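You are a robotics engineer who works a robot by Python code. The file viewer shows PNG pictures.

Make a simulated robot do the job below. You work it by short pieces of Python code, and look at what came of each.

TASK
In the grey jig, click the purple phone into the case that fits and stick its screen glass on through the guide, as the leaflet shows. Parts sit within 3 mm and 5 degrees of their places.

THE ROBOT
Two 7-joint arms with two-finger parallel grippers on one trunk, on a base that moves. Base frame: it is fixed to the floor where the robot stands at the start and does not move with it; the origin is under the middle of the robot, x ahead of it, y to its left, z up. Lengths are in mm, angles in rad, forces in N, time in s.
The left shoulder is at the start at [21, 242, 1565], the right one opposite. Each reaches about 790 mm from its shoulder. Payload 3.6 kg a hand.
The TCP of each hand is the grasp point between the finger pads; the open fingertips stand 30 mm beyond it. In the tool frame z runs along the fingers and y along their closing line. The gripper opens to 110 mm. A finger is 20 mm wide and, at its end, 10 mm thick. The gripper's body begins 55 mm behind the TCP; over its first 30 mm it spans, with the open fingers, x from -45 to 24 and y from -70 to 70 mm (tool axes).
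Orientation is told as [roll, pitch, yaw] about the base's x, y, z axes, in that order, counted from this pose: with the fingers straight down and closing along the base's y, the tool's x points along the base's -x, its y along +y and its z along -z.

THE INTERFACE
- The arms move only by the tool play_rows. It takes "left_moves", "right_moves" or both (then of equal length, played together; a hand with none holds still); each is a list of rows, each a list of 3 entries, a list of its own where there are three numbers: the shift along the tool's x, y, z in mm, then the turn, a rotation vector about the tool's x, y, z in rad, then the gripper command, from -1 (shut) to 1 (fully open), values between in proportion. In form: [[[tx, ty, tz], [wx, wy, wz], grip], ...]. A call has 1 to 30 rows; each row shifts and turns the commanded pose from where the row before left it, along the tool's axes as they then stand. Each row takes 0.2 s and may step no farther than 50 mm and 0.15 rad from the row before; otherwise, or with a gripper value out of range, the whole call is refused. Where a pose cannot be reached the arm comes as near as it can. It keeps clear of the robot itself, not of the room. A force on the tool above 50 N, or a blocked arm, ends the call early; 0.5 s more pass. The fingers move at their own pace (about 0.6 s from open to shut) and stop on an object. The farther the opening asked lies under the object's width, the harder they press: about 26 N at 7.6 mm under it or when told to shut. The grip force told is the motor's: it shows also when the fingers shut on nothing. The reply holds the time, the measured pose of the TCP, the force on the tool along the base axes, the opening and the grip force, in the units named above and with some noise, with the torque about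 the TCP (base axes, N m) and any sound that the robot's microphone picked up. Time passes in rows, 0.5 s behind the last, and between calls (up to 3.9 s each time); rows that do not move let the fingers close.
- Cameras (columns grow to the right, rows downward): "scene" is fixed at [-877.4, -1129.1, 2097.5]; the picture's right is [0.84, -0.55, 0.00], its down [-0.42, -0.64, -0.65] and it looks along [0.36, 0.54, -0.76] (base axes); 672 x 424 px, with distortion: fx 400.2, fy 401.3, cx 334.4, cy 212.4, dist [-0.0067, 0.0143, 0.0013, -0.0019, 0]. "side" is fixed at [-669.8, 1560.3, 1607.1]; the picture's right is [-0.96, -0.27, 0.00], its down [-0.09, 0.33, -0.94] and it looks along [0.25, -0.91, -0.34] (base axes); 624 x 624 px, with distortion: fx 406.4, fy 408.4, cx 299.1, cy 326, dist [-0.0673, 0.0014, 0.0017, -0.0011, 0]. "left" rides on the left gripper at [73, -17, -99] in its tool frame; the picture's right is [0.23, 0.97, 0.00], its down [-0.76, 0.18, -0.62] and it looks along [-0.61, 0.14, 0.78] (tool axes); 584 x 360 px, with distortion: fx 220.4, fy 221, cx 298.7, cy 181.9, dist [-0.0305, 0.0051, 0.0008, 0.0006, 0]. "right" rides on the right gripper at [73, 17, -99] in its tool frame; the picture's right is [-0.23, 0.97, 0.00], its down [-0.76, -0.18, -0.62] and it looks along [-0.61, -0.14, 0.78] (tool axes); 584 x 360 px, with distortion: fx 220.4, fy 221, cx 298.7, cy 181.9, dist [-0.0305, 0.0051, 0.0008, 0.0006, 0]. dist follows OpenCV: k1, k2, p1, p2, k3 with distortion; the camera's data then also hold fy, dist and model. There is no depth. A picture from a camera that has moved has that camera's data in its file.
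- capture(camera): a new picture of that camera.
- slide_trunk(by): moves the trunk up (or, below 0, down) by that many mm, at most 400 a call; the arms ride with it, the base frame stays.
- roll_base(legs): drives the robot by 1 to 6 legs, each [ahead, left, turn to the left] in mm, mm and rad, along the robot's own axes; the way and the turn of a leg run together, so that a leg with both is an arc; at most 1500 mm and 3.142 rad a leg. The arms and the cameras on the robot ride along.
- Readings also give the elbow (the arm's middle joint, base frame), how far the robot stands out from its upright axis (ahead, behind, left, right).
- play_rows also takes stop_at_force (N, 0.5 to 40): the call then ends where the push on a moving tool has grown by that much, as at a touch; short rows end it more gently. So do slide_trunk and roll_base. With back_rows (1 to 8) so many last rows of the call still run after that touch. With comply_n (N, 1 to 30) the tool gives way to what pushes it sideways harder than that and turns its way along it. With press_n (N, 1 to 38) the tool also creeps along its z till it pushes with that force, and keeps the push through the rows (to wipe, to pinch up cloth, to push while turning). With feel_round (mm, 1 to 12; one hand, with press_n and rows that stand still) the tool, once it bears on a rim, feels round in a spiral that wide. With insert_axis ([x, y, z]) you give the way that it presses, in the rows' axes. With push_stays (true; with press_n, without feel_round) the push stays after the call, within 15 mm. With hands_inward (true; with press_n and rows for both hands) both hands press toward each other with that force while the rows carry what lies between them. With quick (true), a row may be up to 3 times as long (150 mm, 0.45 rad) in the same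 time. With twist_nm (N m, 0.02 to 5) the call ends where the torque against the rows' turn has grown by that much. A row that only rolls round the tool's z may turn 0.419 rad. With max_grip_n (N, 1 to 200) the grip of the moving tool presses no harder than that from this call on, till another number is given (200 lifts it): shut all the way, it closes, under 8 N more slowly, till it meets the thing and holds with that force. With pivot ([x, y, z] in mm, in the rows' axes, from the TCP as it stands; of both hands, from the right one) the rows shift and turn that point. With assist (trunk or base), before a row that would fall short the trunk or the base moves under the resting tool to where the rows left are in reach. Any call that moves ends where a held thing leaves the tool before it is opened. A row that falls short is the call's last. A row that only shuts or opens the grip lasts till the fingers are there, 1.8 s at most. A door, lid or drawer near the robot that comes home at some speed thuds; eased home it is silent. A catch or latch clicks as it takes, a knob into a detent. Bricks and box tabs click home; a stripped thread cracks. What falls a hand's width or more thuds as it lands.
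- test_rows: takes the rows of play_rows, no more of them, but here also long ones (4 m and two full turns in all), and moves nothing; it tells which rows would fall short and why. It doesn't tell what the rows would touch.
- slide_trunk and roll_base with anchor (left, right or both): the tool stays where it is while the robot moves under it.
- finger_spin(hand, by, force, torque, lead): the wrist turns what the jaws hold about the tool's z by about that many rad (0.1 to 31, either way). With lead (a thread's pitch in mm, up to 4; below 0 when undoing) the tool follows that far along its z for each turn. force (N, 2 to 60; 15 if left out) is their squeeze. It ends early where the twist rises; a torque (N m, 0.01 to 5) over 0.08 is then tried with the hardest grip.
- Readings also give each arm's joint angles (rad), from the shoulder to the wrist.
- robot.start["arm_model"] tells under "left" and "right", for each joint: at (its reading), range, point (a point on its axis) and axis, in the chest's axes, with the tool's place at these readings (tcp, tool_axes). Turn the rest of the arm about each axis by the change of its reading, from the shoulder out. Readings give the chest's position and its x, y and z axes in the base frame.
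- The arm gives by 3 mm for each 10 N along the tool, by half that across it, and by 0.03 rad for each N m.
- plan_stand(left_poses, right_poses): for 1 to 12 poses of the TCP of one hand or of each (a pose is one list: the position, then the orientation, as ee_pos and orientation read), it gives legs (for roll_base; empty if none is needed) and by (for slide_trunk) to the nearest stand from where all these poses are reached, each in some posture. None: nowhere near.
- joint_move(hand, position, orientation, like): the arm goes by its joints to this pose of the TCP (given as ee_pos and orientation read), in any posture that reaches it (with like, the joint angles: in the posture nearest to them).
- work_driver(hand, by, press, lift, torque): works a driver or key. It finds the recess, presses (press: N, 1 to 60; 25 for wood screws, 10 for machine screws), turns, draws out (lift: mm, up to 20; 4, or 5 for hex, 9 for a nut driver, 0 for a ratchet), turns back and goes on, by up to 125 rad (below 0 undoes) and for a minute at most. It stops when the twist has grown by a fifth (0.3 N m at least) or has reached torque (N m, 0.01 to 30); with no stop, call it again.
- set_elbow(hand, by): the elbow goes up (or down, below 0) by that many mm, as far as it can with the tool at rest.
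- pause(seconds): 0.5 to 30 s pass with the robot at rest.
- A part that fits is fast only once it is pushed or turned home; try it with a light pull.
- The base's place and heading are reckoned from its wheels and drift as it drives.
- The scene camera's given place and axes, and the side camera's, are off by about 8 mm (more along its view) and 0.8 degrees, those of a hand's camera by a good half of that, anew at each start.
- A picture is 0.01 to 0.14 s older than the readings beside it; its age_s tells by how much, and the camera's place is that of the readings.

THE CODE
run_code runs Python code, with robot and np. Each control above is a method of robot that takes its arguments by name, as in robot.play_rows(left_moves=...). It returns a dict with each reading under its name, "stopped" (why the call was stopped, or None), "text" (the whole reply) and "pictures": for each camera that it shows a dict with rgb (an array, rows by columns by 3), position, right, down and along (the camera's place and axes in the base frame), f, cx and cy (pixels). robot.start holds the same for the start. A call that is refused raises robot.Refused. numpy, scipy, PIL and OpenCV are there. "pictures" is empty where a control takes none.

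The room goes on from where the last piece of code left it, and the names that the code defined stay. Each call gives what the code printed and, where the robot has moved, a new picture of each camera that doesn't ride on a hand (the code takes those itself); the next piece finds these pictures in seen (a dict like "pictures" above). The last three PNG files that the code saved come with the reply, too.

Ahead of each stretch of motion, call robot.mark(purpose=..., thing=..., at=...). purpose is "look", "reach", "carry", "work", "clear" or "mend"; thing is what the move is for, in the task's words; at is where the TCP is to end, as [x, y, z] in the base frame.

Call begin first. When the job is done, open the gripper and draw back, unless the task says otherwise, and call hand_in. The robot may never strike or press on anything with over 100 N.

Request:
begin()

```text
The code runs in /workdir/runs/start0.
time: 0.0
left_ee_pos: [411.3, -1.9, 1152.6]
left_orientation: [-0.001, -0.001, 0.0]
left_contact_force: [0.6, -0.4, 0.0]
left_wrist_torque: [0.02, -0.02, -0.03]
left_opening: 110.3
left_finger_force: 0.1
left_joint angles: [0.475, -0.183, -0.606, 1.312, 0.946, -2.264, 1.466]
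left_elbow: [180.1, 167.4, 1306.2]
right_ee_pos: [343.0, -454.3, 1154.3]
right_orientation: [-0.002, 0.0, 0.003]
right_contact_force: [0.7, 0.0, -0.9]
right_wrist_torque: [0.02, -0.04, 0.05]
right_opening: 110.1
right_finger_force: 0.1
right_joint angles: [0.234, 1.162, -0.599, 1.681, 1.573, -1.546, 0.794]
right_elbow: [75.6, -521.0, 1435.1]
trunk travel left (down, up): [-678.0, 85.0]
robot x, y, heading: [-1.1, 0.6, 0.001]
stands out: [461.0, 270.0, 304.0, 593.0]
chest position: [0.6, -0.4, 1564.8]
chest axes: [[1.0, 0.0, -0.0021], [0.0, 1.0, 0.0002], [0.0021, -0.0002, 1.0]]
at 0 s; pictures: scene, side
```

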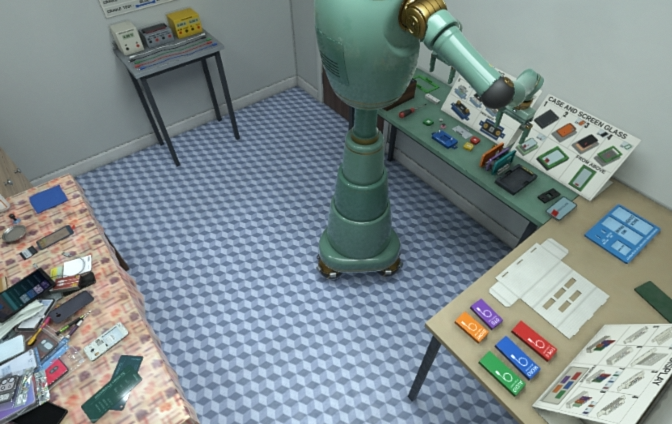

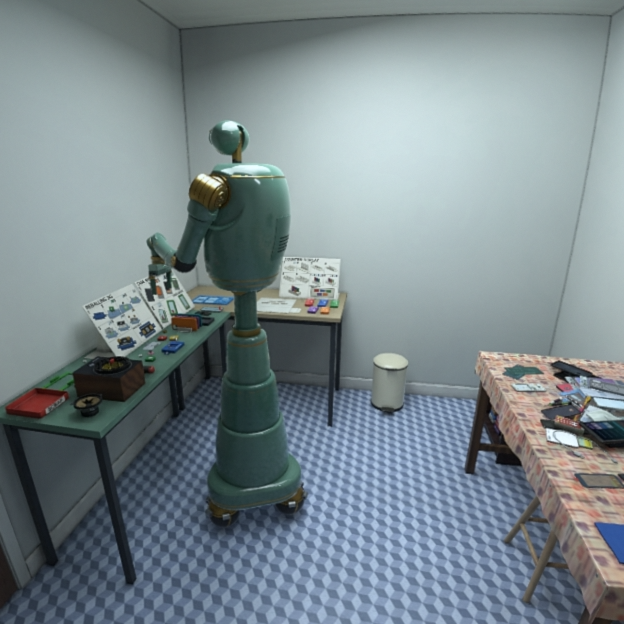

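```python
from PIL import Image
import cv2
print(robot.start.keys())
P={}
for c in ['scene','side','left','right']:
    r=robot.capture(camera=c)
    P[c]=r['pictures'][c]
    print(c,{k:v for k,v in P[c].items() if k!='rgb'})
def save(img,name,box=None,s=1):
    a=img['rgb'] if isinstance(img,dict) else img
    im=Image.fromarray(np.asarray(a).astype(np.uint8))
    if box: im=im.crop(box)
    im=im.resize((int(im.width*s),int(im.height*s)),Image.LANCZOS)
    im.save(name)
save(P['scene'],'a.png',(420,50,660,240),5)
save(P['right'],'b.png',None,2.5)
save(P['left'],'c.png',None,2.5)
print(robot.start['arm_model'])
```

```text
dict_keys(['stopped', 'text', 'time', 'left_ee_pos', 'left_orientation', 'left_contact_force', 'left_wrist_torque', 'left_opening', 'left_finger_force', 'left_joint angles', 'left_elbow', 'right_ee_pos', 'right_orientation', 'right_contact_force', 'right_wrist_torque', 'right_opening', 'right_finger_force', 'right_joint angles', 'right_elbow', 'trunk travel left (down, up)', 'robot x, y, heading', 'stands out', 'chest position', 'chest axes', 'pictures', 'arm_model'])
scene {'position': array([ -877.4, -1129.1,  2097.5]), 'right': array([ 0.8362, -0.5484,  0.    ]), 'down': array([-0.4171, -0.636 , -0.6493]), 'along': array([ 0.3561,  0.543 , -0.7605]), 'f': 400.2, 'cx': 334.4, 'cy': 212.4, 'fy': 401.3, 'dist': array([-0.0067,  0.0143,  0.0013, -0.0019,  0.    ]), 'model': 'radial', 'age_s': 0.103}
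side {'position': array([-669.8, 1560.3, 1607.1]), 'right': array([-0.9639, -0.2661,  0.    ]), 'down': array([-0.0916,  0.3317, -0.9389]), 'along': array([ 0.2499, -0.9051, -0.3441]), 'f': 406.4, 'cx': 299.1, 'cy': 326.0, 'fy': 408.4, 'dist': array([-0.0673,  0.0014,  0.0017, -0.0011,  0.    ]), 'model': 'radial', 'age_s': 0.063}
left {'position': array([ 340.1,  -19.2, 1251.2]), 'right': array([-2.272e-01,  9.738e-01,  8.000e-04]), 'down': array([0.7622, 0.1773, 0.6226]), 'along': array([ 0.6062,  0.1421, -0.7826]), 'f': 220.4, 'cx': 298.7, 'cy': 181.9, 'fy': 221.0, 'dist': array([-0.0305,  0.0051,  0.0008,  0.0006,  0.    ]), 'model': 'radial', 'age_s': 0.04}
right {'position': array([ 269.8, -438.4, 1254.1]), 'right': array([ 2.263e-01,  9.740e-01, -9.000e-04]), 'down': array([ 0.7624, -0.1765,  0.6226]), 'along': array([ 0.6062, -0.1415, -0.7826]), 'f': 220.4, 'cx': 298.7, 'cy': 181.9, 'fy': 221.0, 'dist': array([-0.0305,  0.0051,  0.0008,  0.0006,  0.    ]), 'model': 'radial', 'age_s': 0.051}
{'left': {'at': [0.47508, -0.18413, -0.60633, 1.31231, 0.94597, -2.26282, 1.46555], 'range': [[-1.15192, 2.96706], [-0.40143, 2.56563], [-2.56563, 2.56563], [0.03491, 2.51327], [-2.86234, 2.86234], [-2.86234, 2.86234], [-3.00197, 3.00197]], 'point': [[19.5, 174.1, 0.2], [19.5, 242.1, 0.2], [61.6, 224.9, -81.6], [179.8, 168.6, -258.8], [258.9, 113.4, -265.8], [410.7, -1.9, -220.7], [410.8, -1.9, -275.7]], 'axis': [[0.0, -1.0, 0.0002], [0.8891, 0.0001, 0.4577], [-0.4499, 0.1832, 0.8741], [-0.5756, -0.8079, -0.1269], [-0.7752, 0.5884, -0.2299], [-0.8622, -0.0911, 0.4983], [-0.0021, -0.0001, 1.0]], 'slides': [False, False, False, False, False, False, False], 'tcp': [411.1, -1.9, -410.7], 'tool_axes': [[-1.0, -0.0001, -0.0021], [-0.0001, 1.0, 0.0001], [0.0021, 0.0001, -1.0]]}, 'right':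 {'at': [0.23318, 1.16239, -0.59847, 1.6811, 1.57341, -1.54566, 0.79482], 'range': [[-1.15192, 2.96706], [-0.40143, 2.56563], [-2.56563, 2.56563], [0.03491, 2.51327], [-2.86234, 2.86234], [-2.86234, 2.86234], [-3.00197, 3.00197]], 'point': [[19.5, -173.3, 0.3], [19.5, -241.3, 0.3], [28.1, -327.3, -35.8], [75.1, -521.2, -129.3], [164.4, -517.3, -166.1], [342.1, -454.0, -218.5], [342.2, -454.1, -273.5]], 'axis': [[0.0, -1.0, 0.0002], [-0.9729, -0.0001, -0.2313], [0.0918, -0.9179, -0.3861], [0.3728, -0.3279, 0.8681], [0.9076, 0.3233, -0.2677], [0.6202, -0.6062, -0.4979], [0.0021, -0.0017, -1.0]], 'slides': [False, False, False, False, False, False, False], 'tcp': [342.5, -454.3, -408.5], 'tool_axes': [[-1.0, -0.0017, -0.0021], [-0.0017, 1.0, -0.0017], [0.0021, -0.0017, -1.0]]}}
at 0 s; pictures: a.png, b.png, c.png
```

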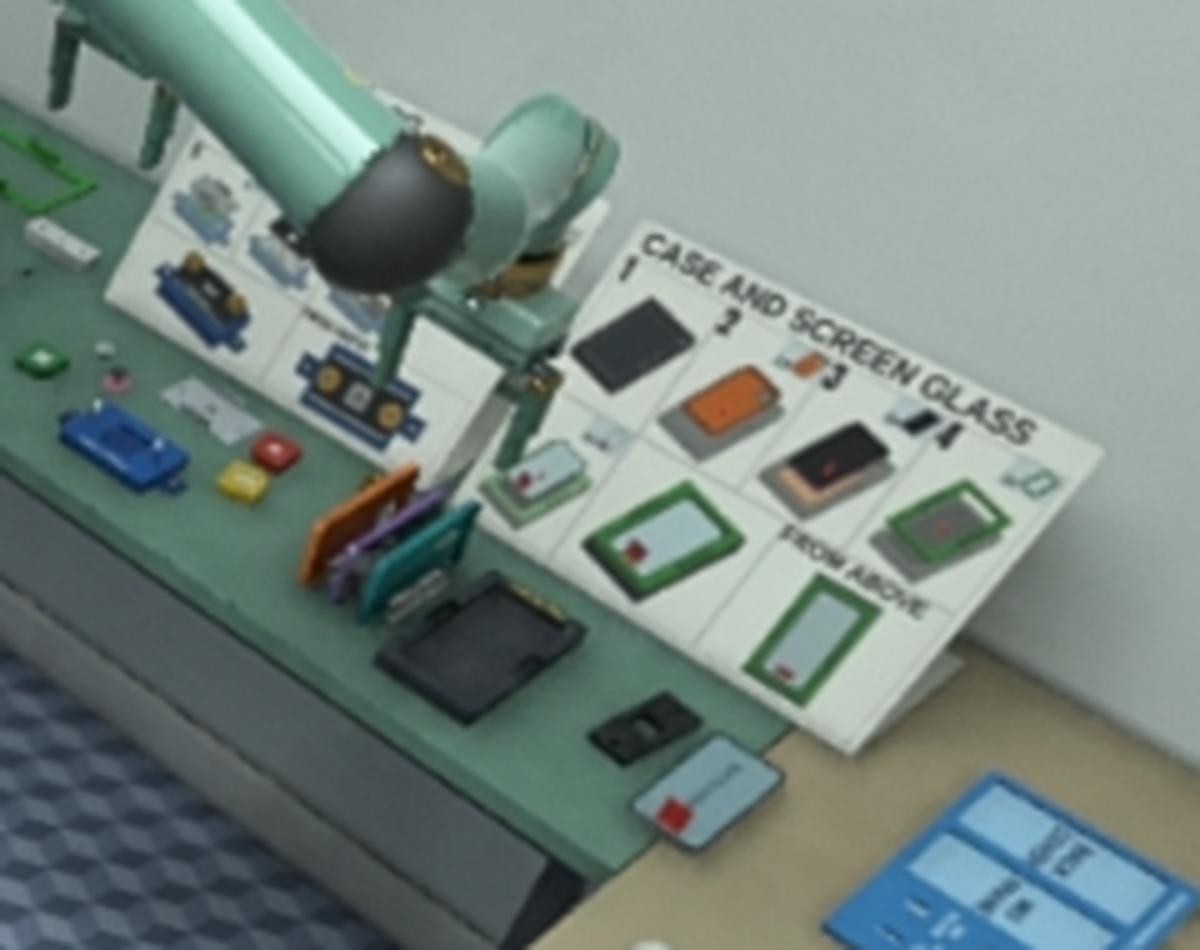

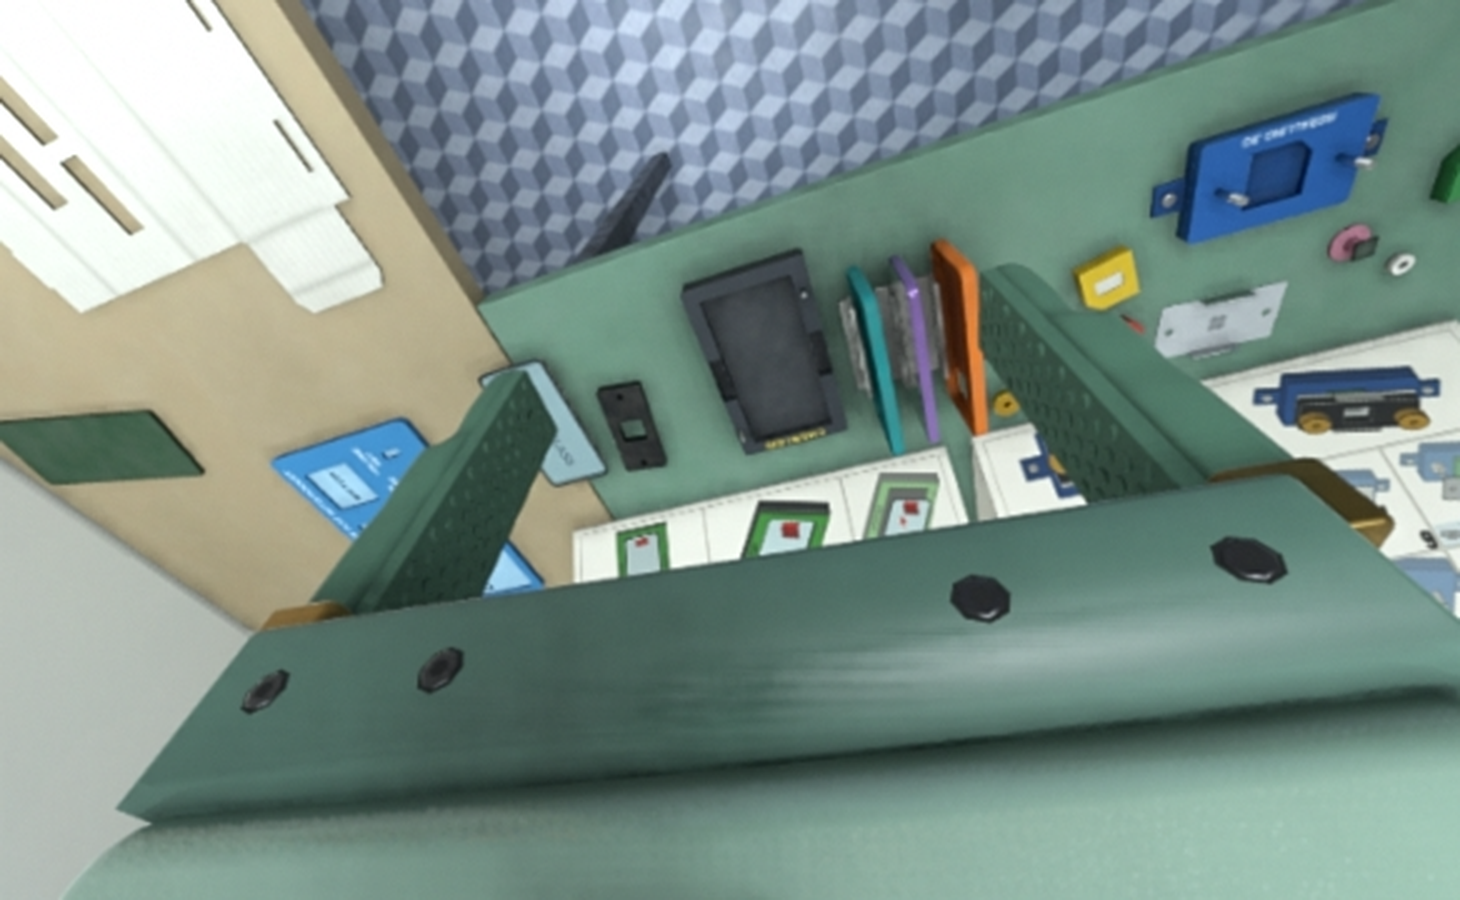

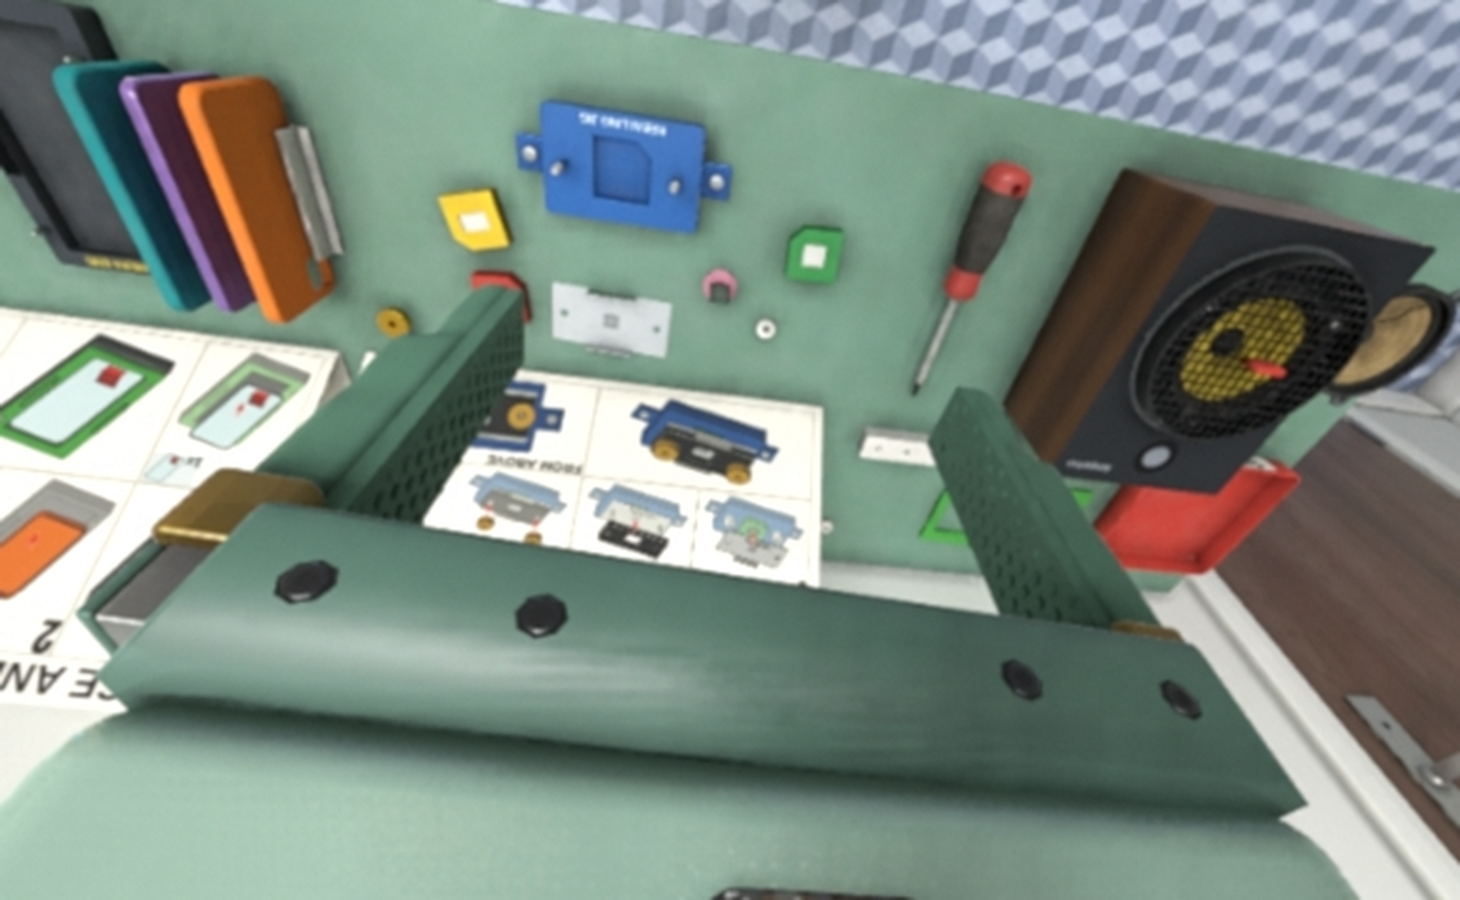

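```python
def avg(c,n=8):
    acc=None
    for i in range(n):
        p=robot.capture(camera=c)['pictures'][c]
        acc=p['rgb'].astype(float) if acc is None else acc+p['rgb']
    p=dict(p); p['rgb']=acc/n
    return p
for c in P: P[c]=avg(c,10)
def save(img,name,box=None,s=1,rot=0):
    a=img['rgb'] if isinstance(img,dict) else img
    im=Image.fromarray(np.clip(np.asarray(a),0,255).astype(np.uint8))
    if box: im=im.crop(box)
    im=im.resize((int(im.width*s),int(im.height*s)),Image.BICUBIC)
    if rot: im=im.rotate(rot,expand=True)
    im.save(name)
save(P['scene'],'a.png',(505,85,650,205),9)
save(P['right'],'b.png',(180,80,420,240),6,180)
save(P['side'],'c.png',(0,250,250,450),5)
```

```text
at 0 s; pictures: a.png, b.png, c.png
```

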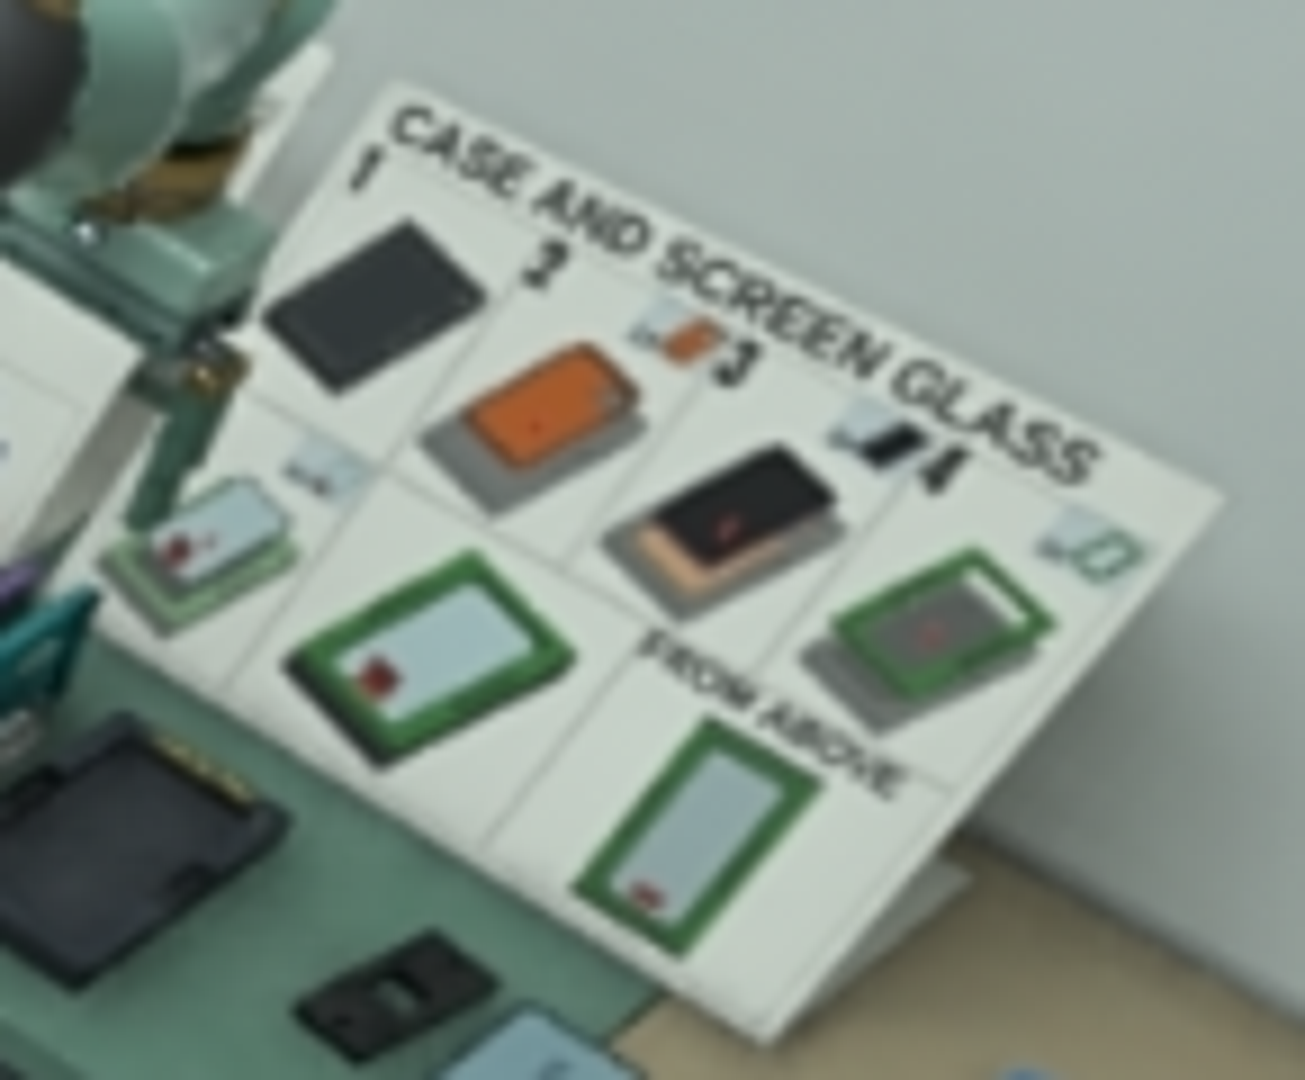

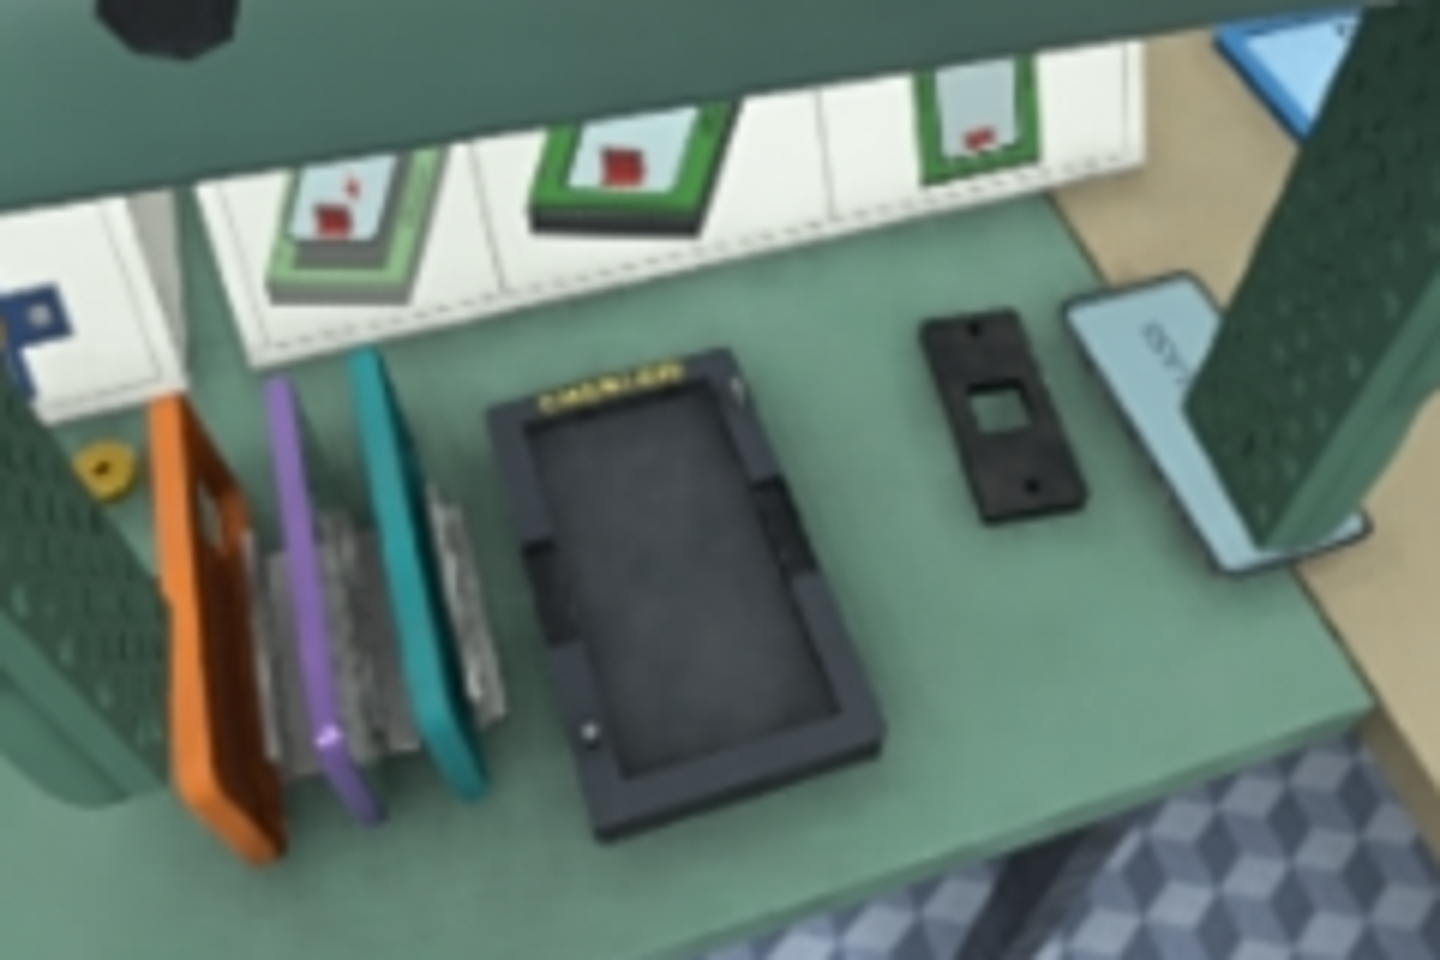

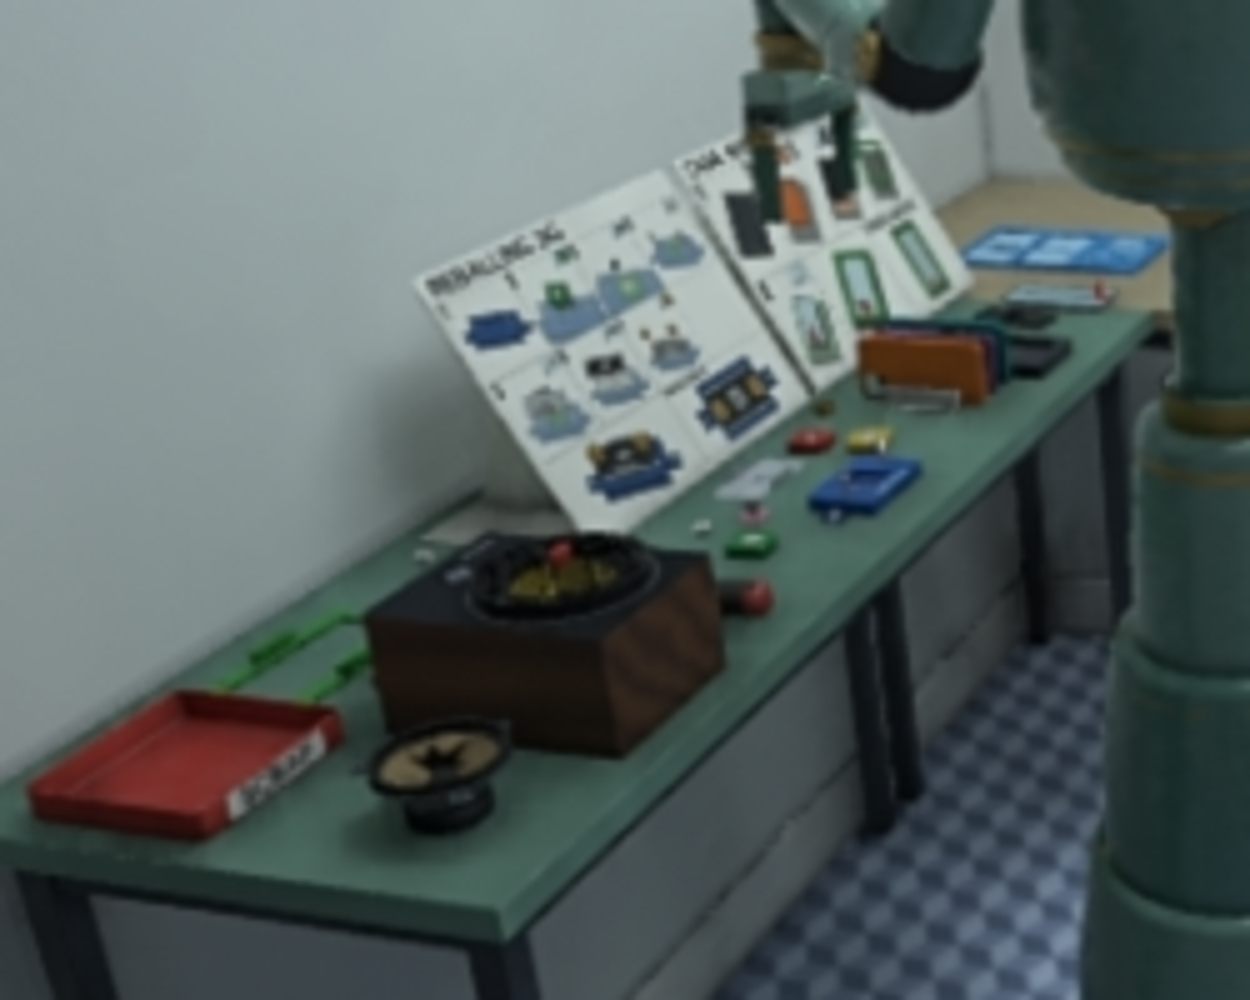

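```python
from scipy.spatial.transform import Rotation as Rot
from scipy.optimize import least_squares
def Kof(p): return np.array([[p['f'],0,p['cx']],[0,p['fy'],p['cy']],[0,0,1.]])
def Rof(p):
    R=np.array([p['right'],p['down'],p['along']],float)
    u,s,vt=np.linalg.svd(R); return u@vt
def proj(p,X):
    X=np.atleast_2d(np.array(X,float))
    Xc=(X-p['position'])@Rof(p).T
    uv,_=cv2.projectPoints(Xc,np.zeros(3),np.zeros(3),Kof(p),np.array(p['dist'],float))
    return uv.reshape(-1,2)
def ray(p,uv):
    n=cv2.undistortPointsIter(np.array([[uv]],float),Kof(p),np.array(p['dist'],float),None,None,(3,50,1e-9)).ravel()
    d=Rof(p).T@np.array([n[0],n[1],1]); return d/np.linalg.norm(d)
def onz(p,uv,z):
    d=ray(p,uv); o=np.array(p['position']); return o+d*(z-o[2])/d[2]
def tri(obs):
    A=np.zeros((3,3));b=np.zeros(3)
    for p,uv in obs:
        d=ray(p,uv);M=np.eye(3)-np.outer(d,d);A+=M;b+=M@p['position']
    X=np.linalg.solve(A,b)
    return X,[np.round(proj(p,X)[0]-uv,1) for p,uv in obs]
from PIL import ImageDraw
def zoom(p,name,box,s=8,step=10,gain=1.0,gamma=1.0,pts=None,lines=None,grid=True):
    a=np.clip(((np.asarray(p['rgb'],float)/255)**gamma)*255*gain,0,255).astype(np.uint8)
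    im=Image.fromarray(a).crop(box); im=im.resize((im.width*s,im.height*s),Image.BICUBIC)
    d=ImageDraw.Draw(im)
    f=lambda u,v:((u-box[0]+.5)*s,(v-box[1]+.5)*s)
    if grid:
        for u in range((box[0]//step+1)*step,box[2],step):
            x=f(u,0)[0]; d.line([(x,0),(x,8)],fill=(255,255,0)); d.text((x+2,8),str(u),fill=(255,255,0))
            for v in range((box[1]//step+1)*step,box[3],step):
                x,y=f(u,v); d.ellipse([x-1,y-1,x+1,y+1],fill=(255,255,0))
        for v in range((box[1]//step+1)*step,box[3],step):
            y=f(0,v)[1]; d.line([(0,y),(8,y)],fill=(255,255,0)); d.text((10,y-5),str(v),fill=(255,255,0))
    if pts is not None:
        for u,v in pts:
            x,y=f(u,v); d.line([(x-5,y),(x+5,y)],fill=(255,0,0)); d.line([(x,y-5),(x,y+5)],fill=(255,0,0))
    if lines is not None:
        for L in lines:
            d.line([f(u,v) for u,v in L],fill=(255,0,255),width=1)
    im.save(name)
zoom(P['right'],'a.png',(260,85,410,195),9,gamma=0.7)
zoom(P['left'],'b.png',(0,0,150,140),8,gamma=0.7)
zoom(P['scene'],'c.png',(385,60,585,230),7,gamma=0.8)
```

```text
at 0 s; pictures: a.png, b.png, c.png
```

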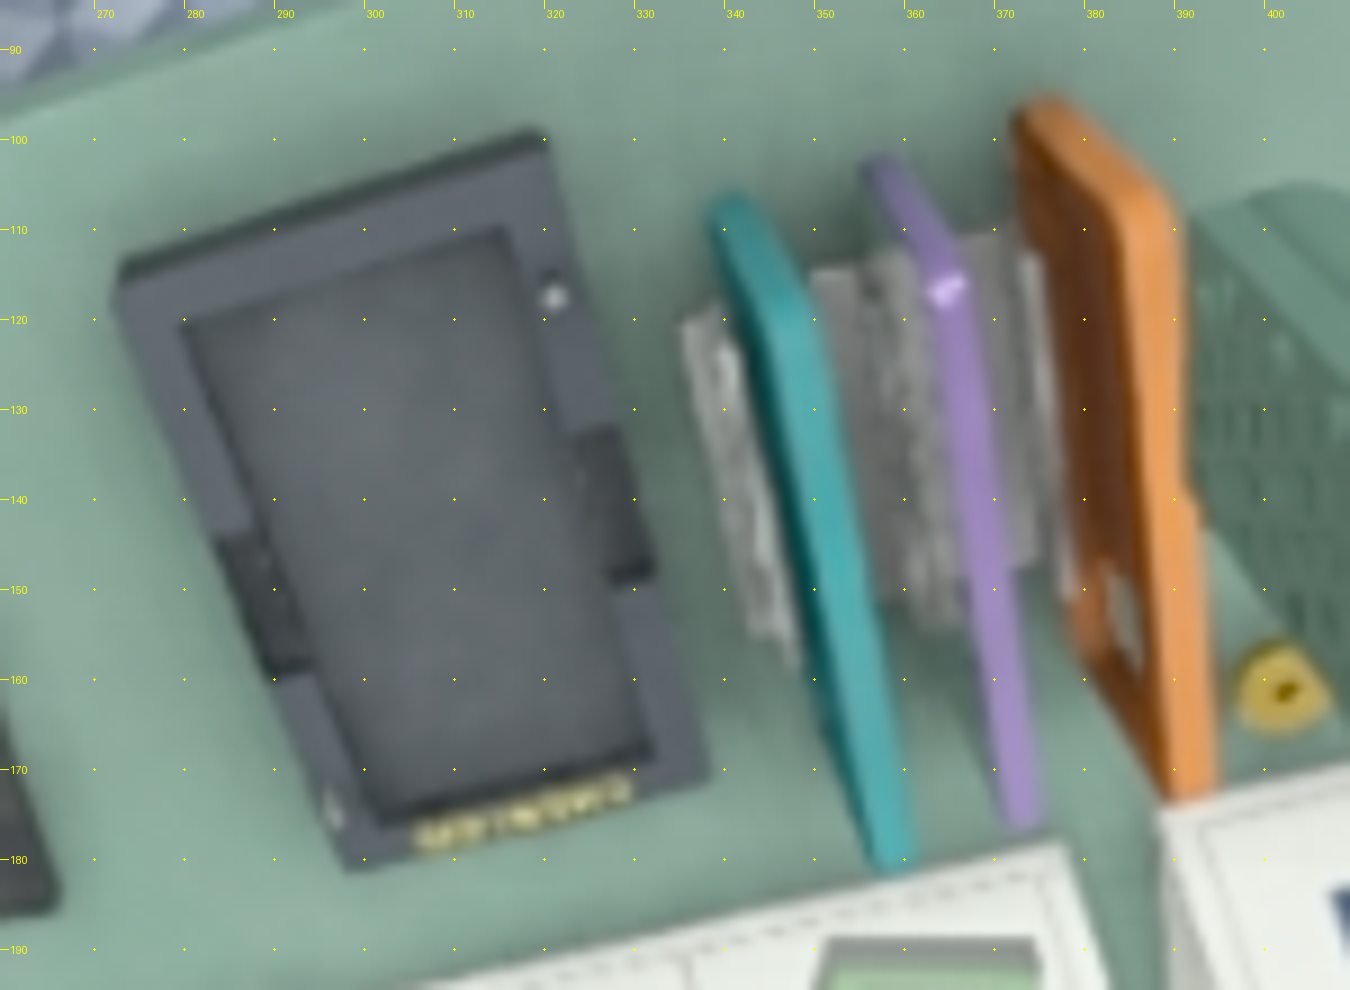

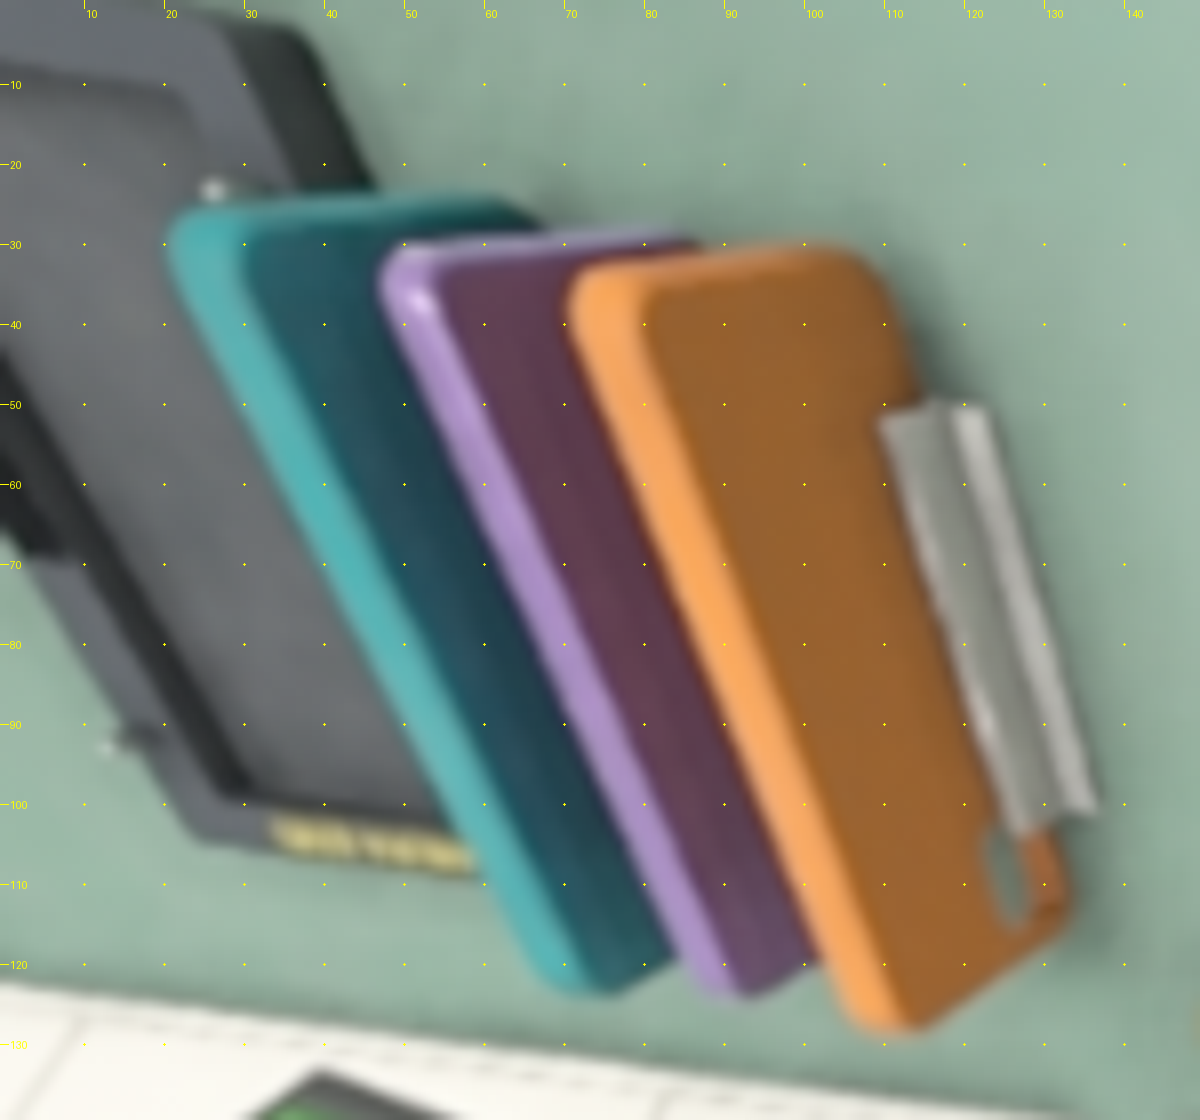

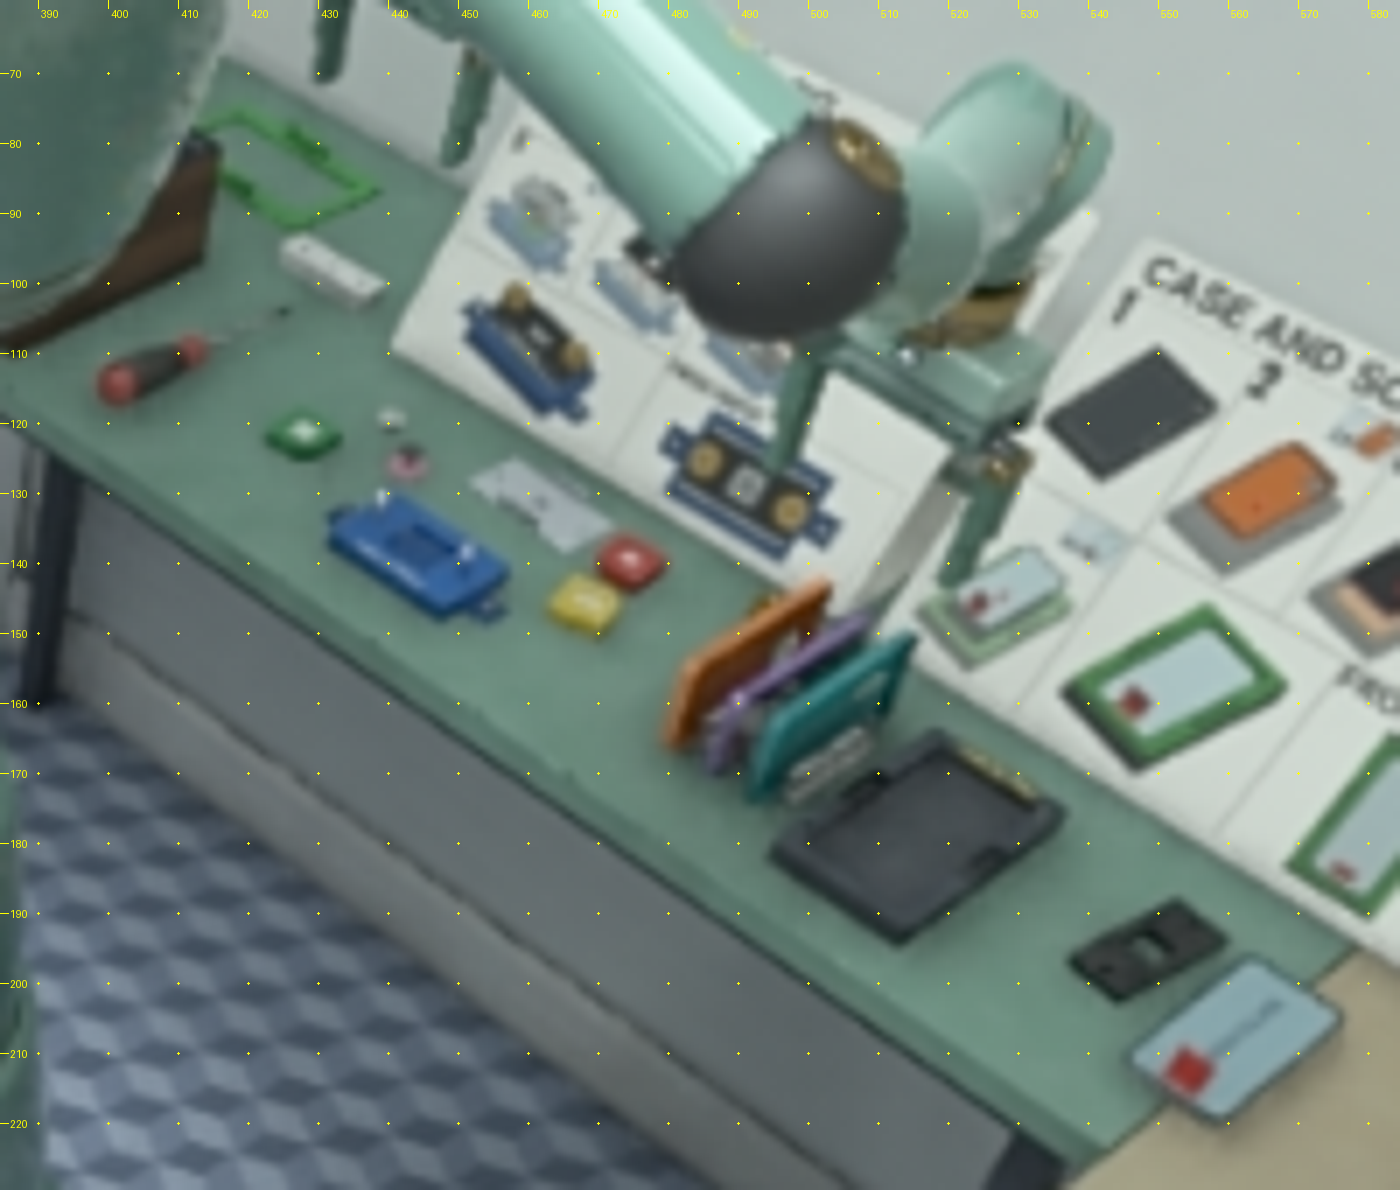

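```python
L,Rr,S,D=P['left'],P['right'],P['scene'],P['side']
for nm,o in {
 'pin near':[(Rr,(321.1,117.5)),(L,(26,23.2))],
 'pin far':[(Rr,(296.7,175.5)),(L,(12.8,92.8))],
 'jig far right top':[(Rr,(297.8,181.5)),(L,(24,104.3)),(S,(536.7,175.5))],
 'jig near left top':[(Rr,(320,101.5)),(S,(494.4,180.5))],
 'yellow nut':[(Rr,(402.3,161.2)),(L,(157,129))],
 'yellow chip':[(Rr,(443.5,113)),(L,(189.5,88.5)),(S,(468.3,145))],
 'stencil':[(Rr,(486.5,128.7)),(L,(244,128)),(S,(462,131.3))],
 'white nut':[(Rr,(560.5,105.3)),(L,(306,131)),(S,(440.3,119.3))],
}.items():
    print(nm,*tri(o))
zoom(S,'a.png',(400,60,460,110),18,gamma=0.8,step=5)
zoom(L,'b.png',(330,150,480,250),9,gamma=0.8)
zoom(D,'c.png',(25,355,95,405),18,gamma=0.7,step=5)
```

```text
pin near [ 447.03081973 -434.50599575  836.09167263] [array([0. , 0.6]), array([ 0. , -0.7])]
pin far [ 573.26831333 -514.09265919  837.69492746] [array([0. , 0.2]), array([ 0.1, -0.3])]
jig far right top [ 612.50914584 -530.3063404   814.7795347 ] [array([-3.6,  2. ]), array([2.1, 2.3]), array([-2.6,  0. ])]
jig near left top [ 432.30251436 -440.25712545  807.58764086] [array([-4. ,  4.9]), array([-2.9, -0.3])]
yellow nut [ 600.67345012 -265.67242566  821.34767206] [array([0. , 0.4]), array([ 0.1, -0.4])]
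yellow chip [ 505.43185626 -198.45545448  816.59880393] [array([-6.3,  3.7]), array([-2.1,  0.8]), array([-3.2, -0.9])]
stencil [569.23858254 -93.07183908 806.17615719] [array([-6.8,  3.3]), array([-2.5,  0.6]), array([-3.4, -1.2])]
white nut [538.72871515  35.85964223 816.85748913] [array([-7.3,  3.3]), array([-3.5, -0.6]), array([-2.8, -1.7])]
at 0 s; pictures: a.png, b.png, c.png
```

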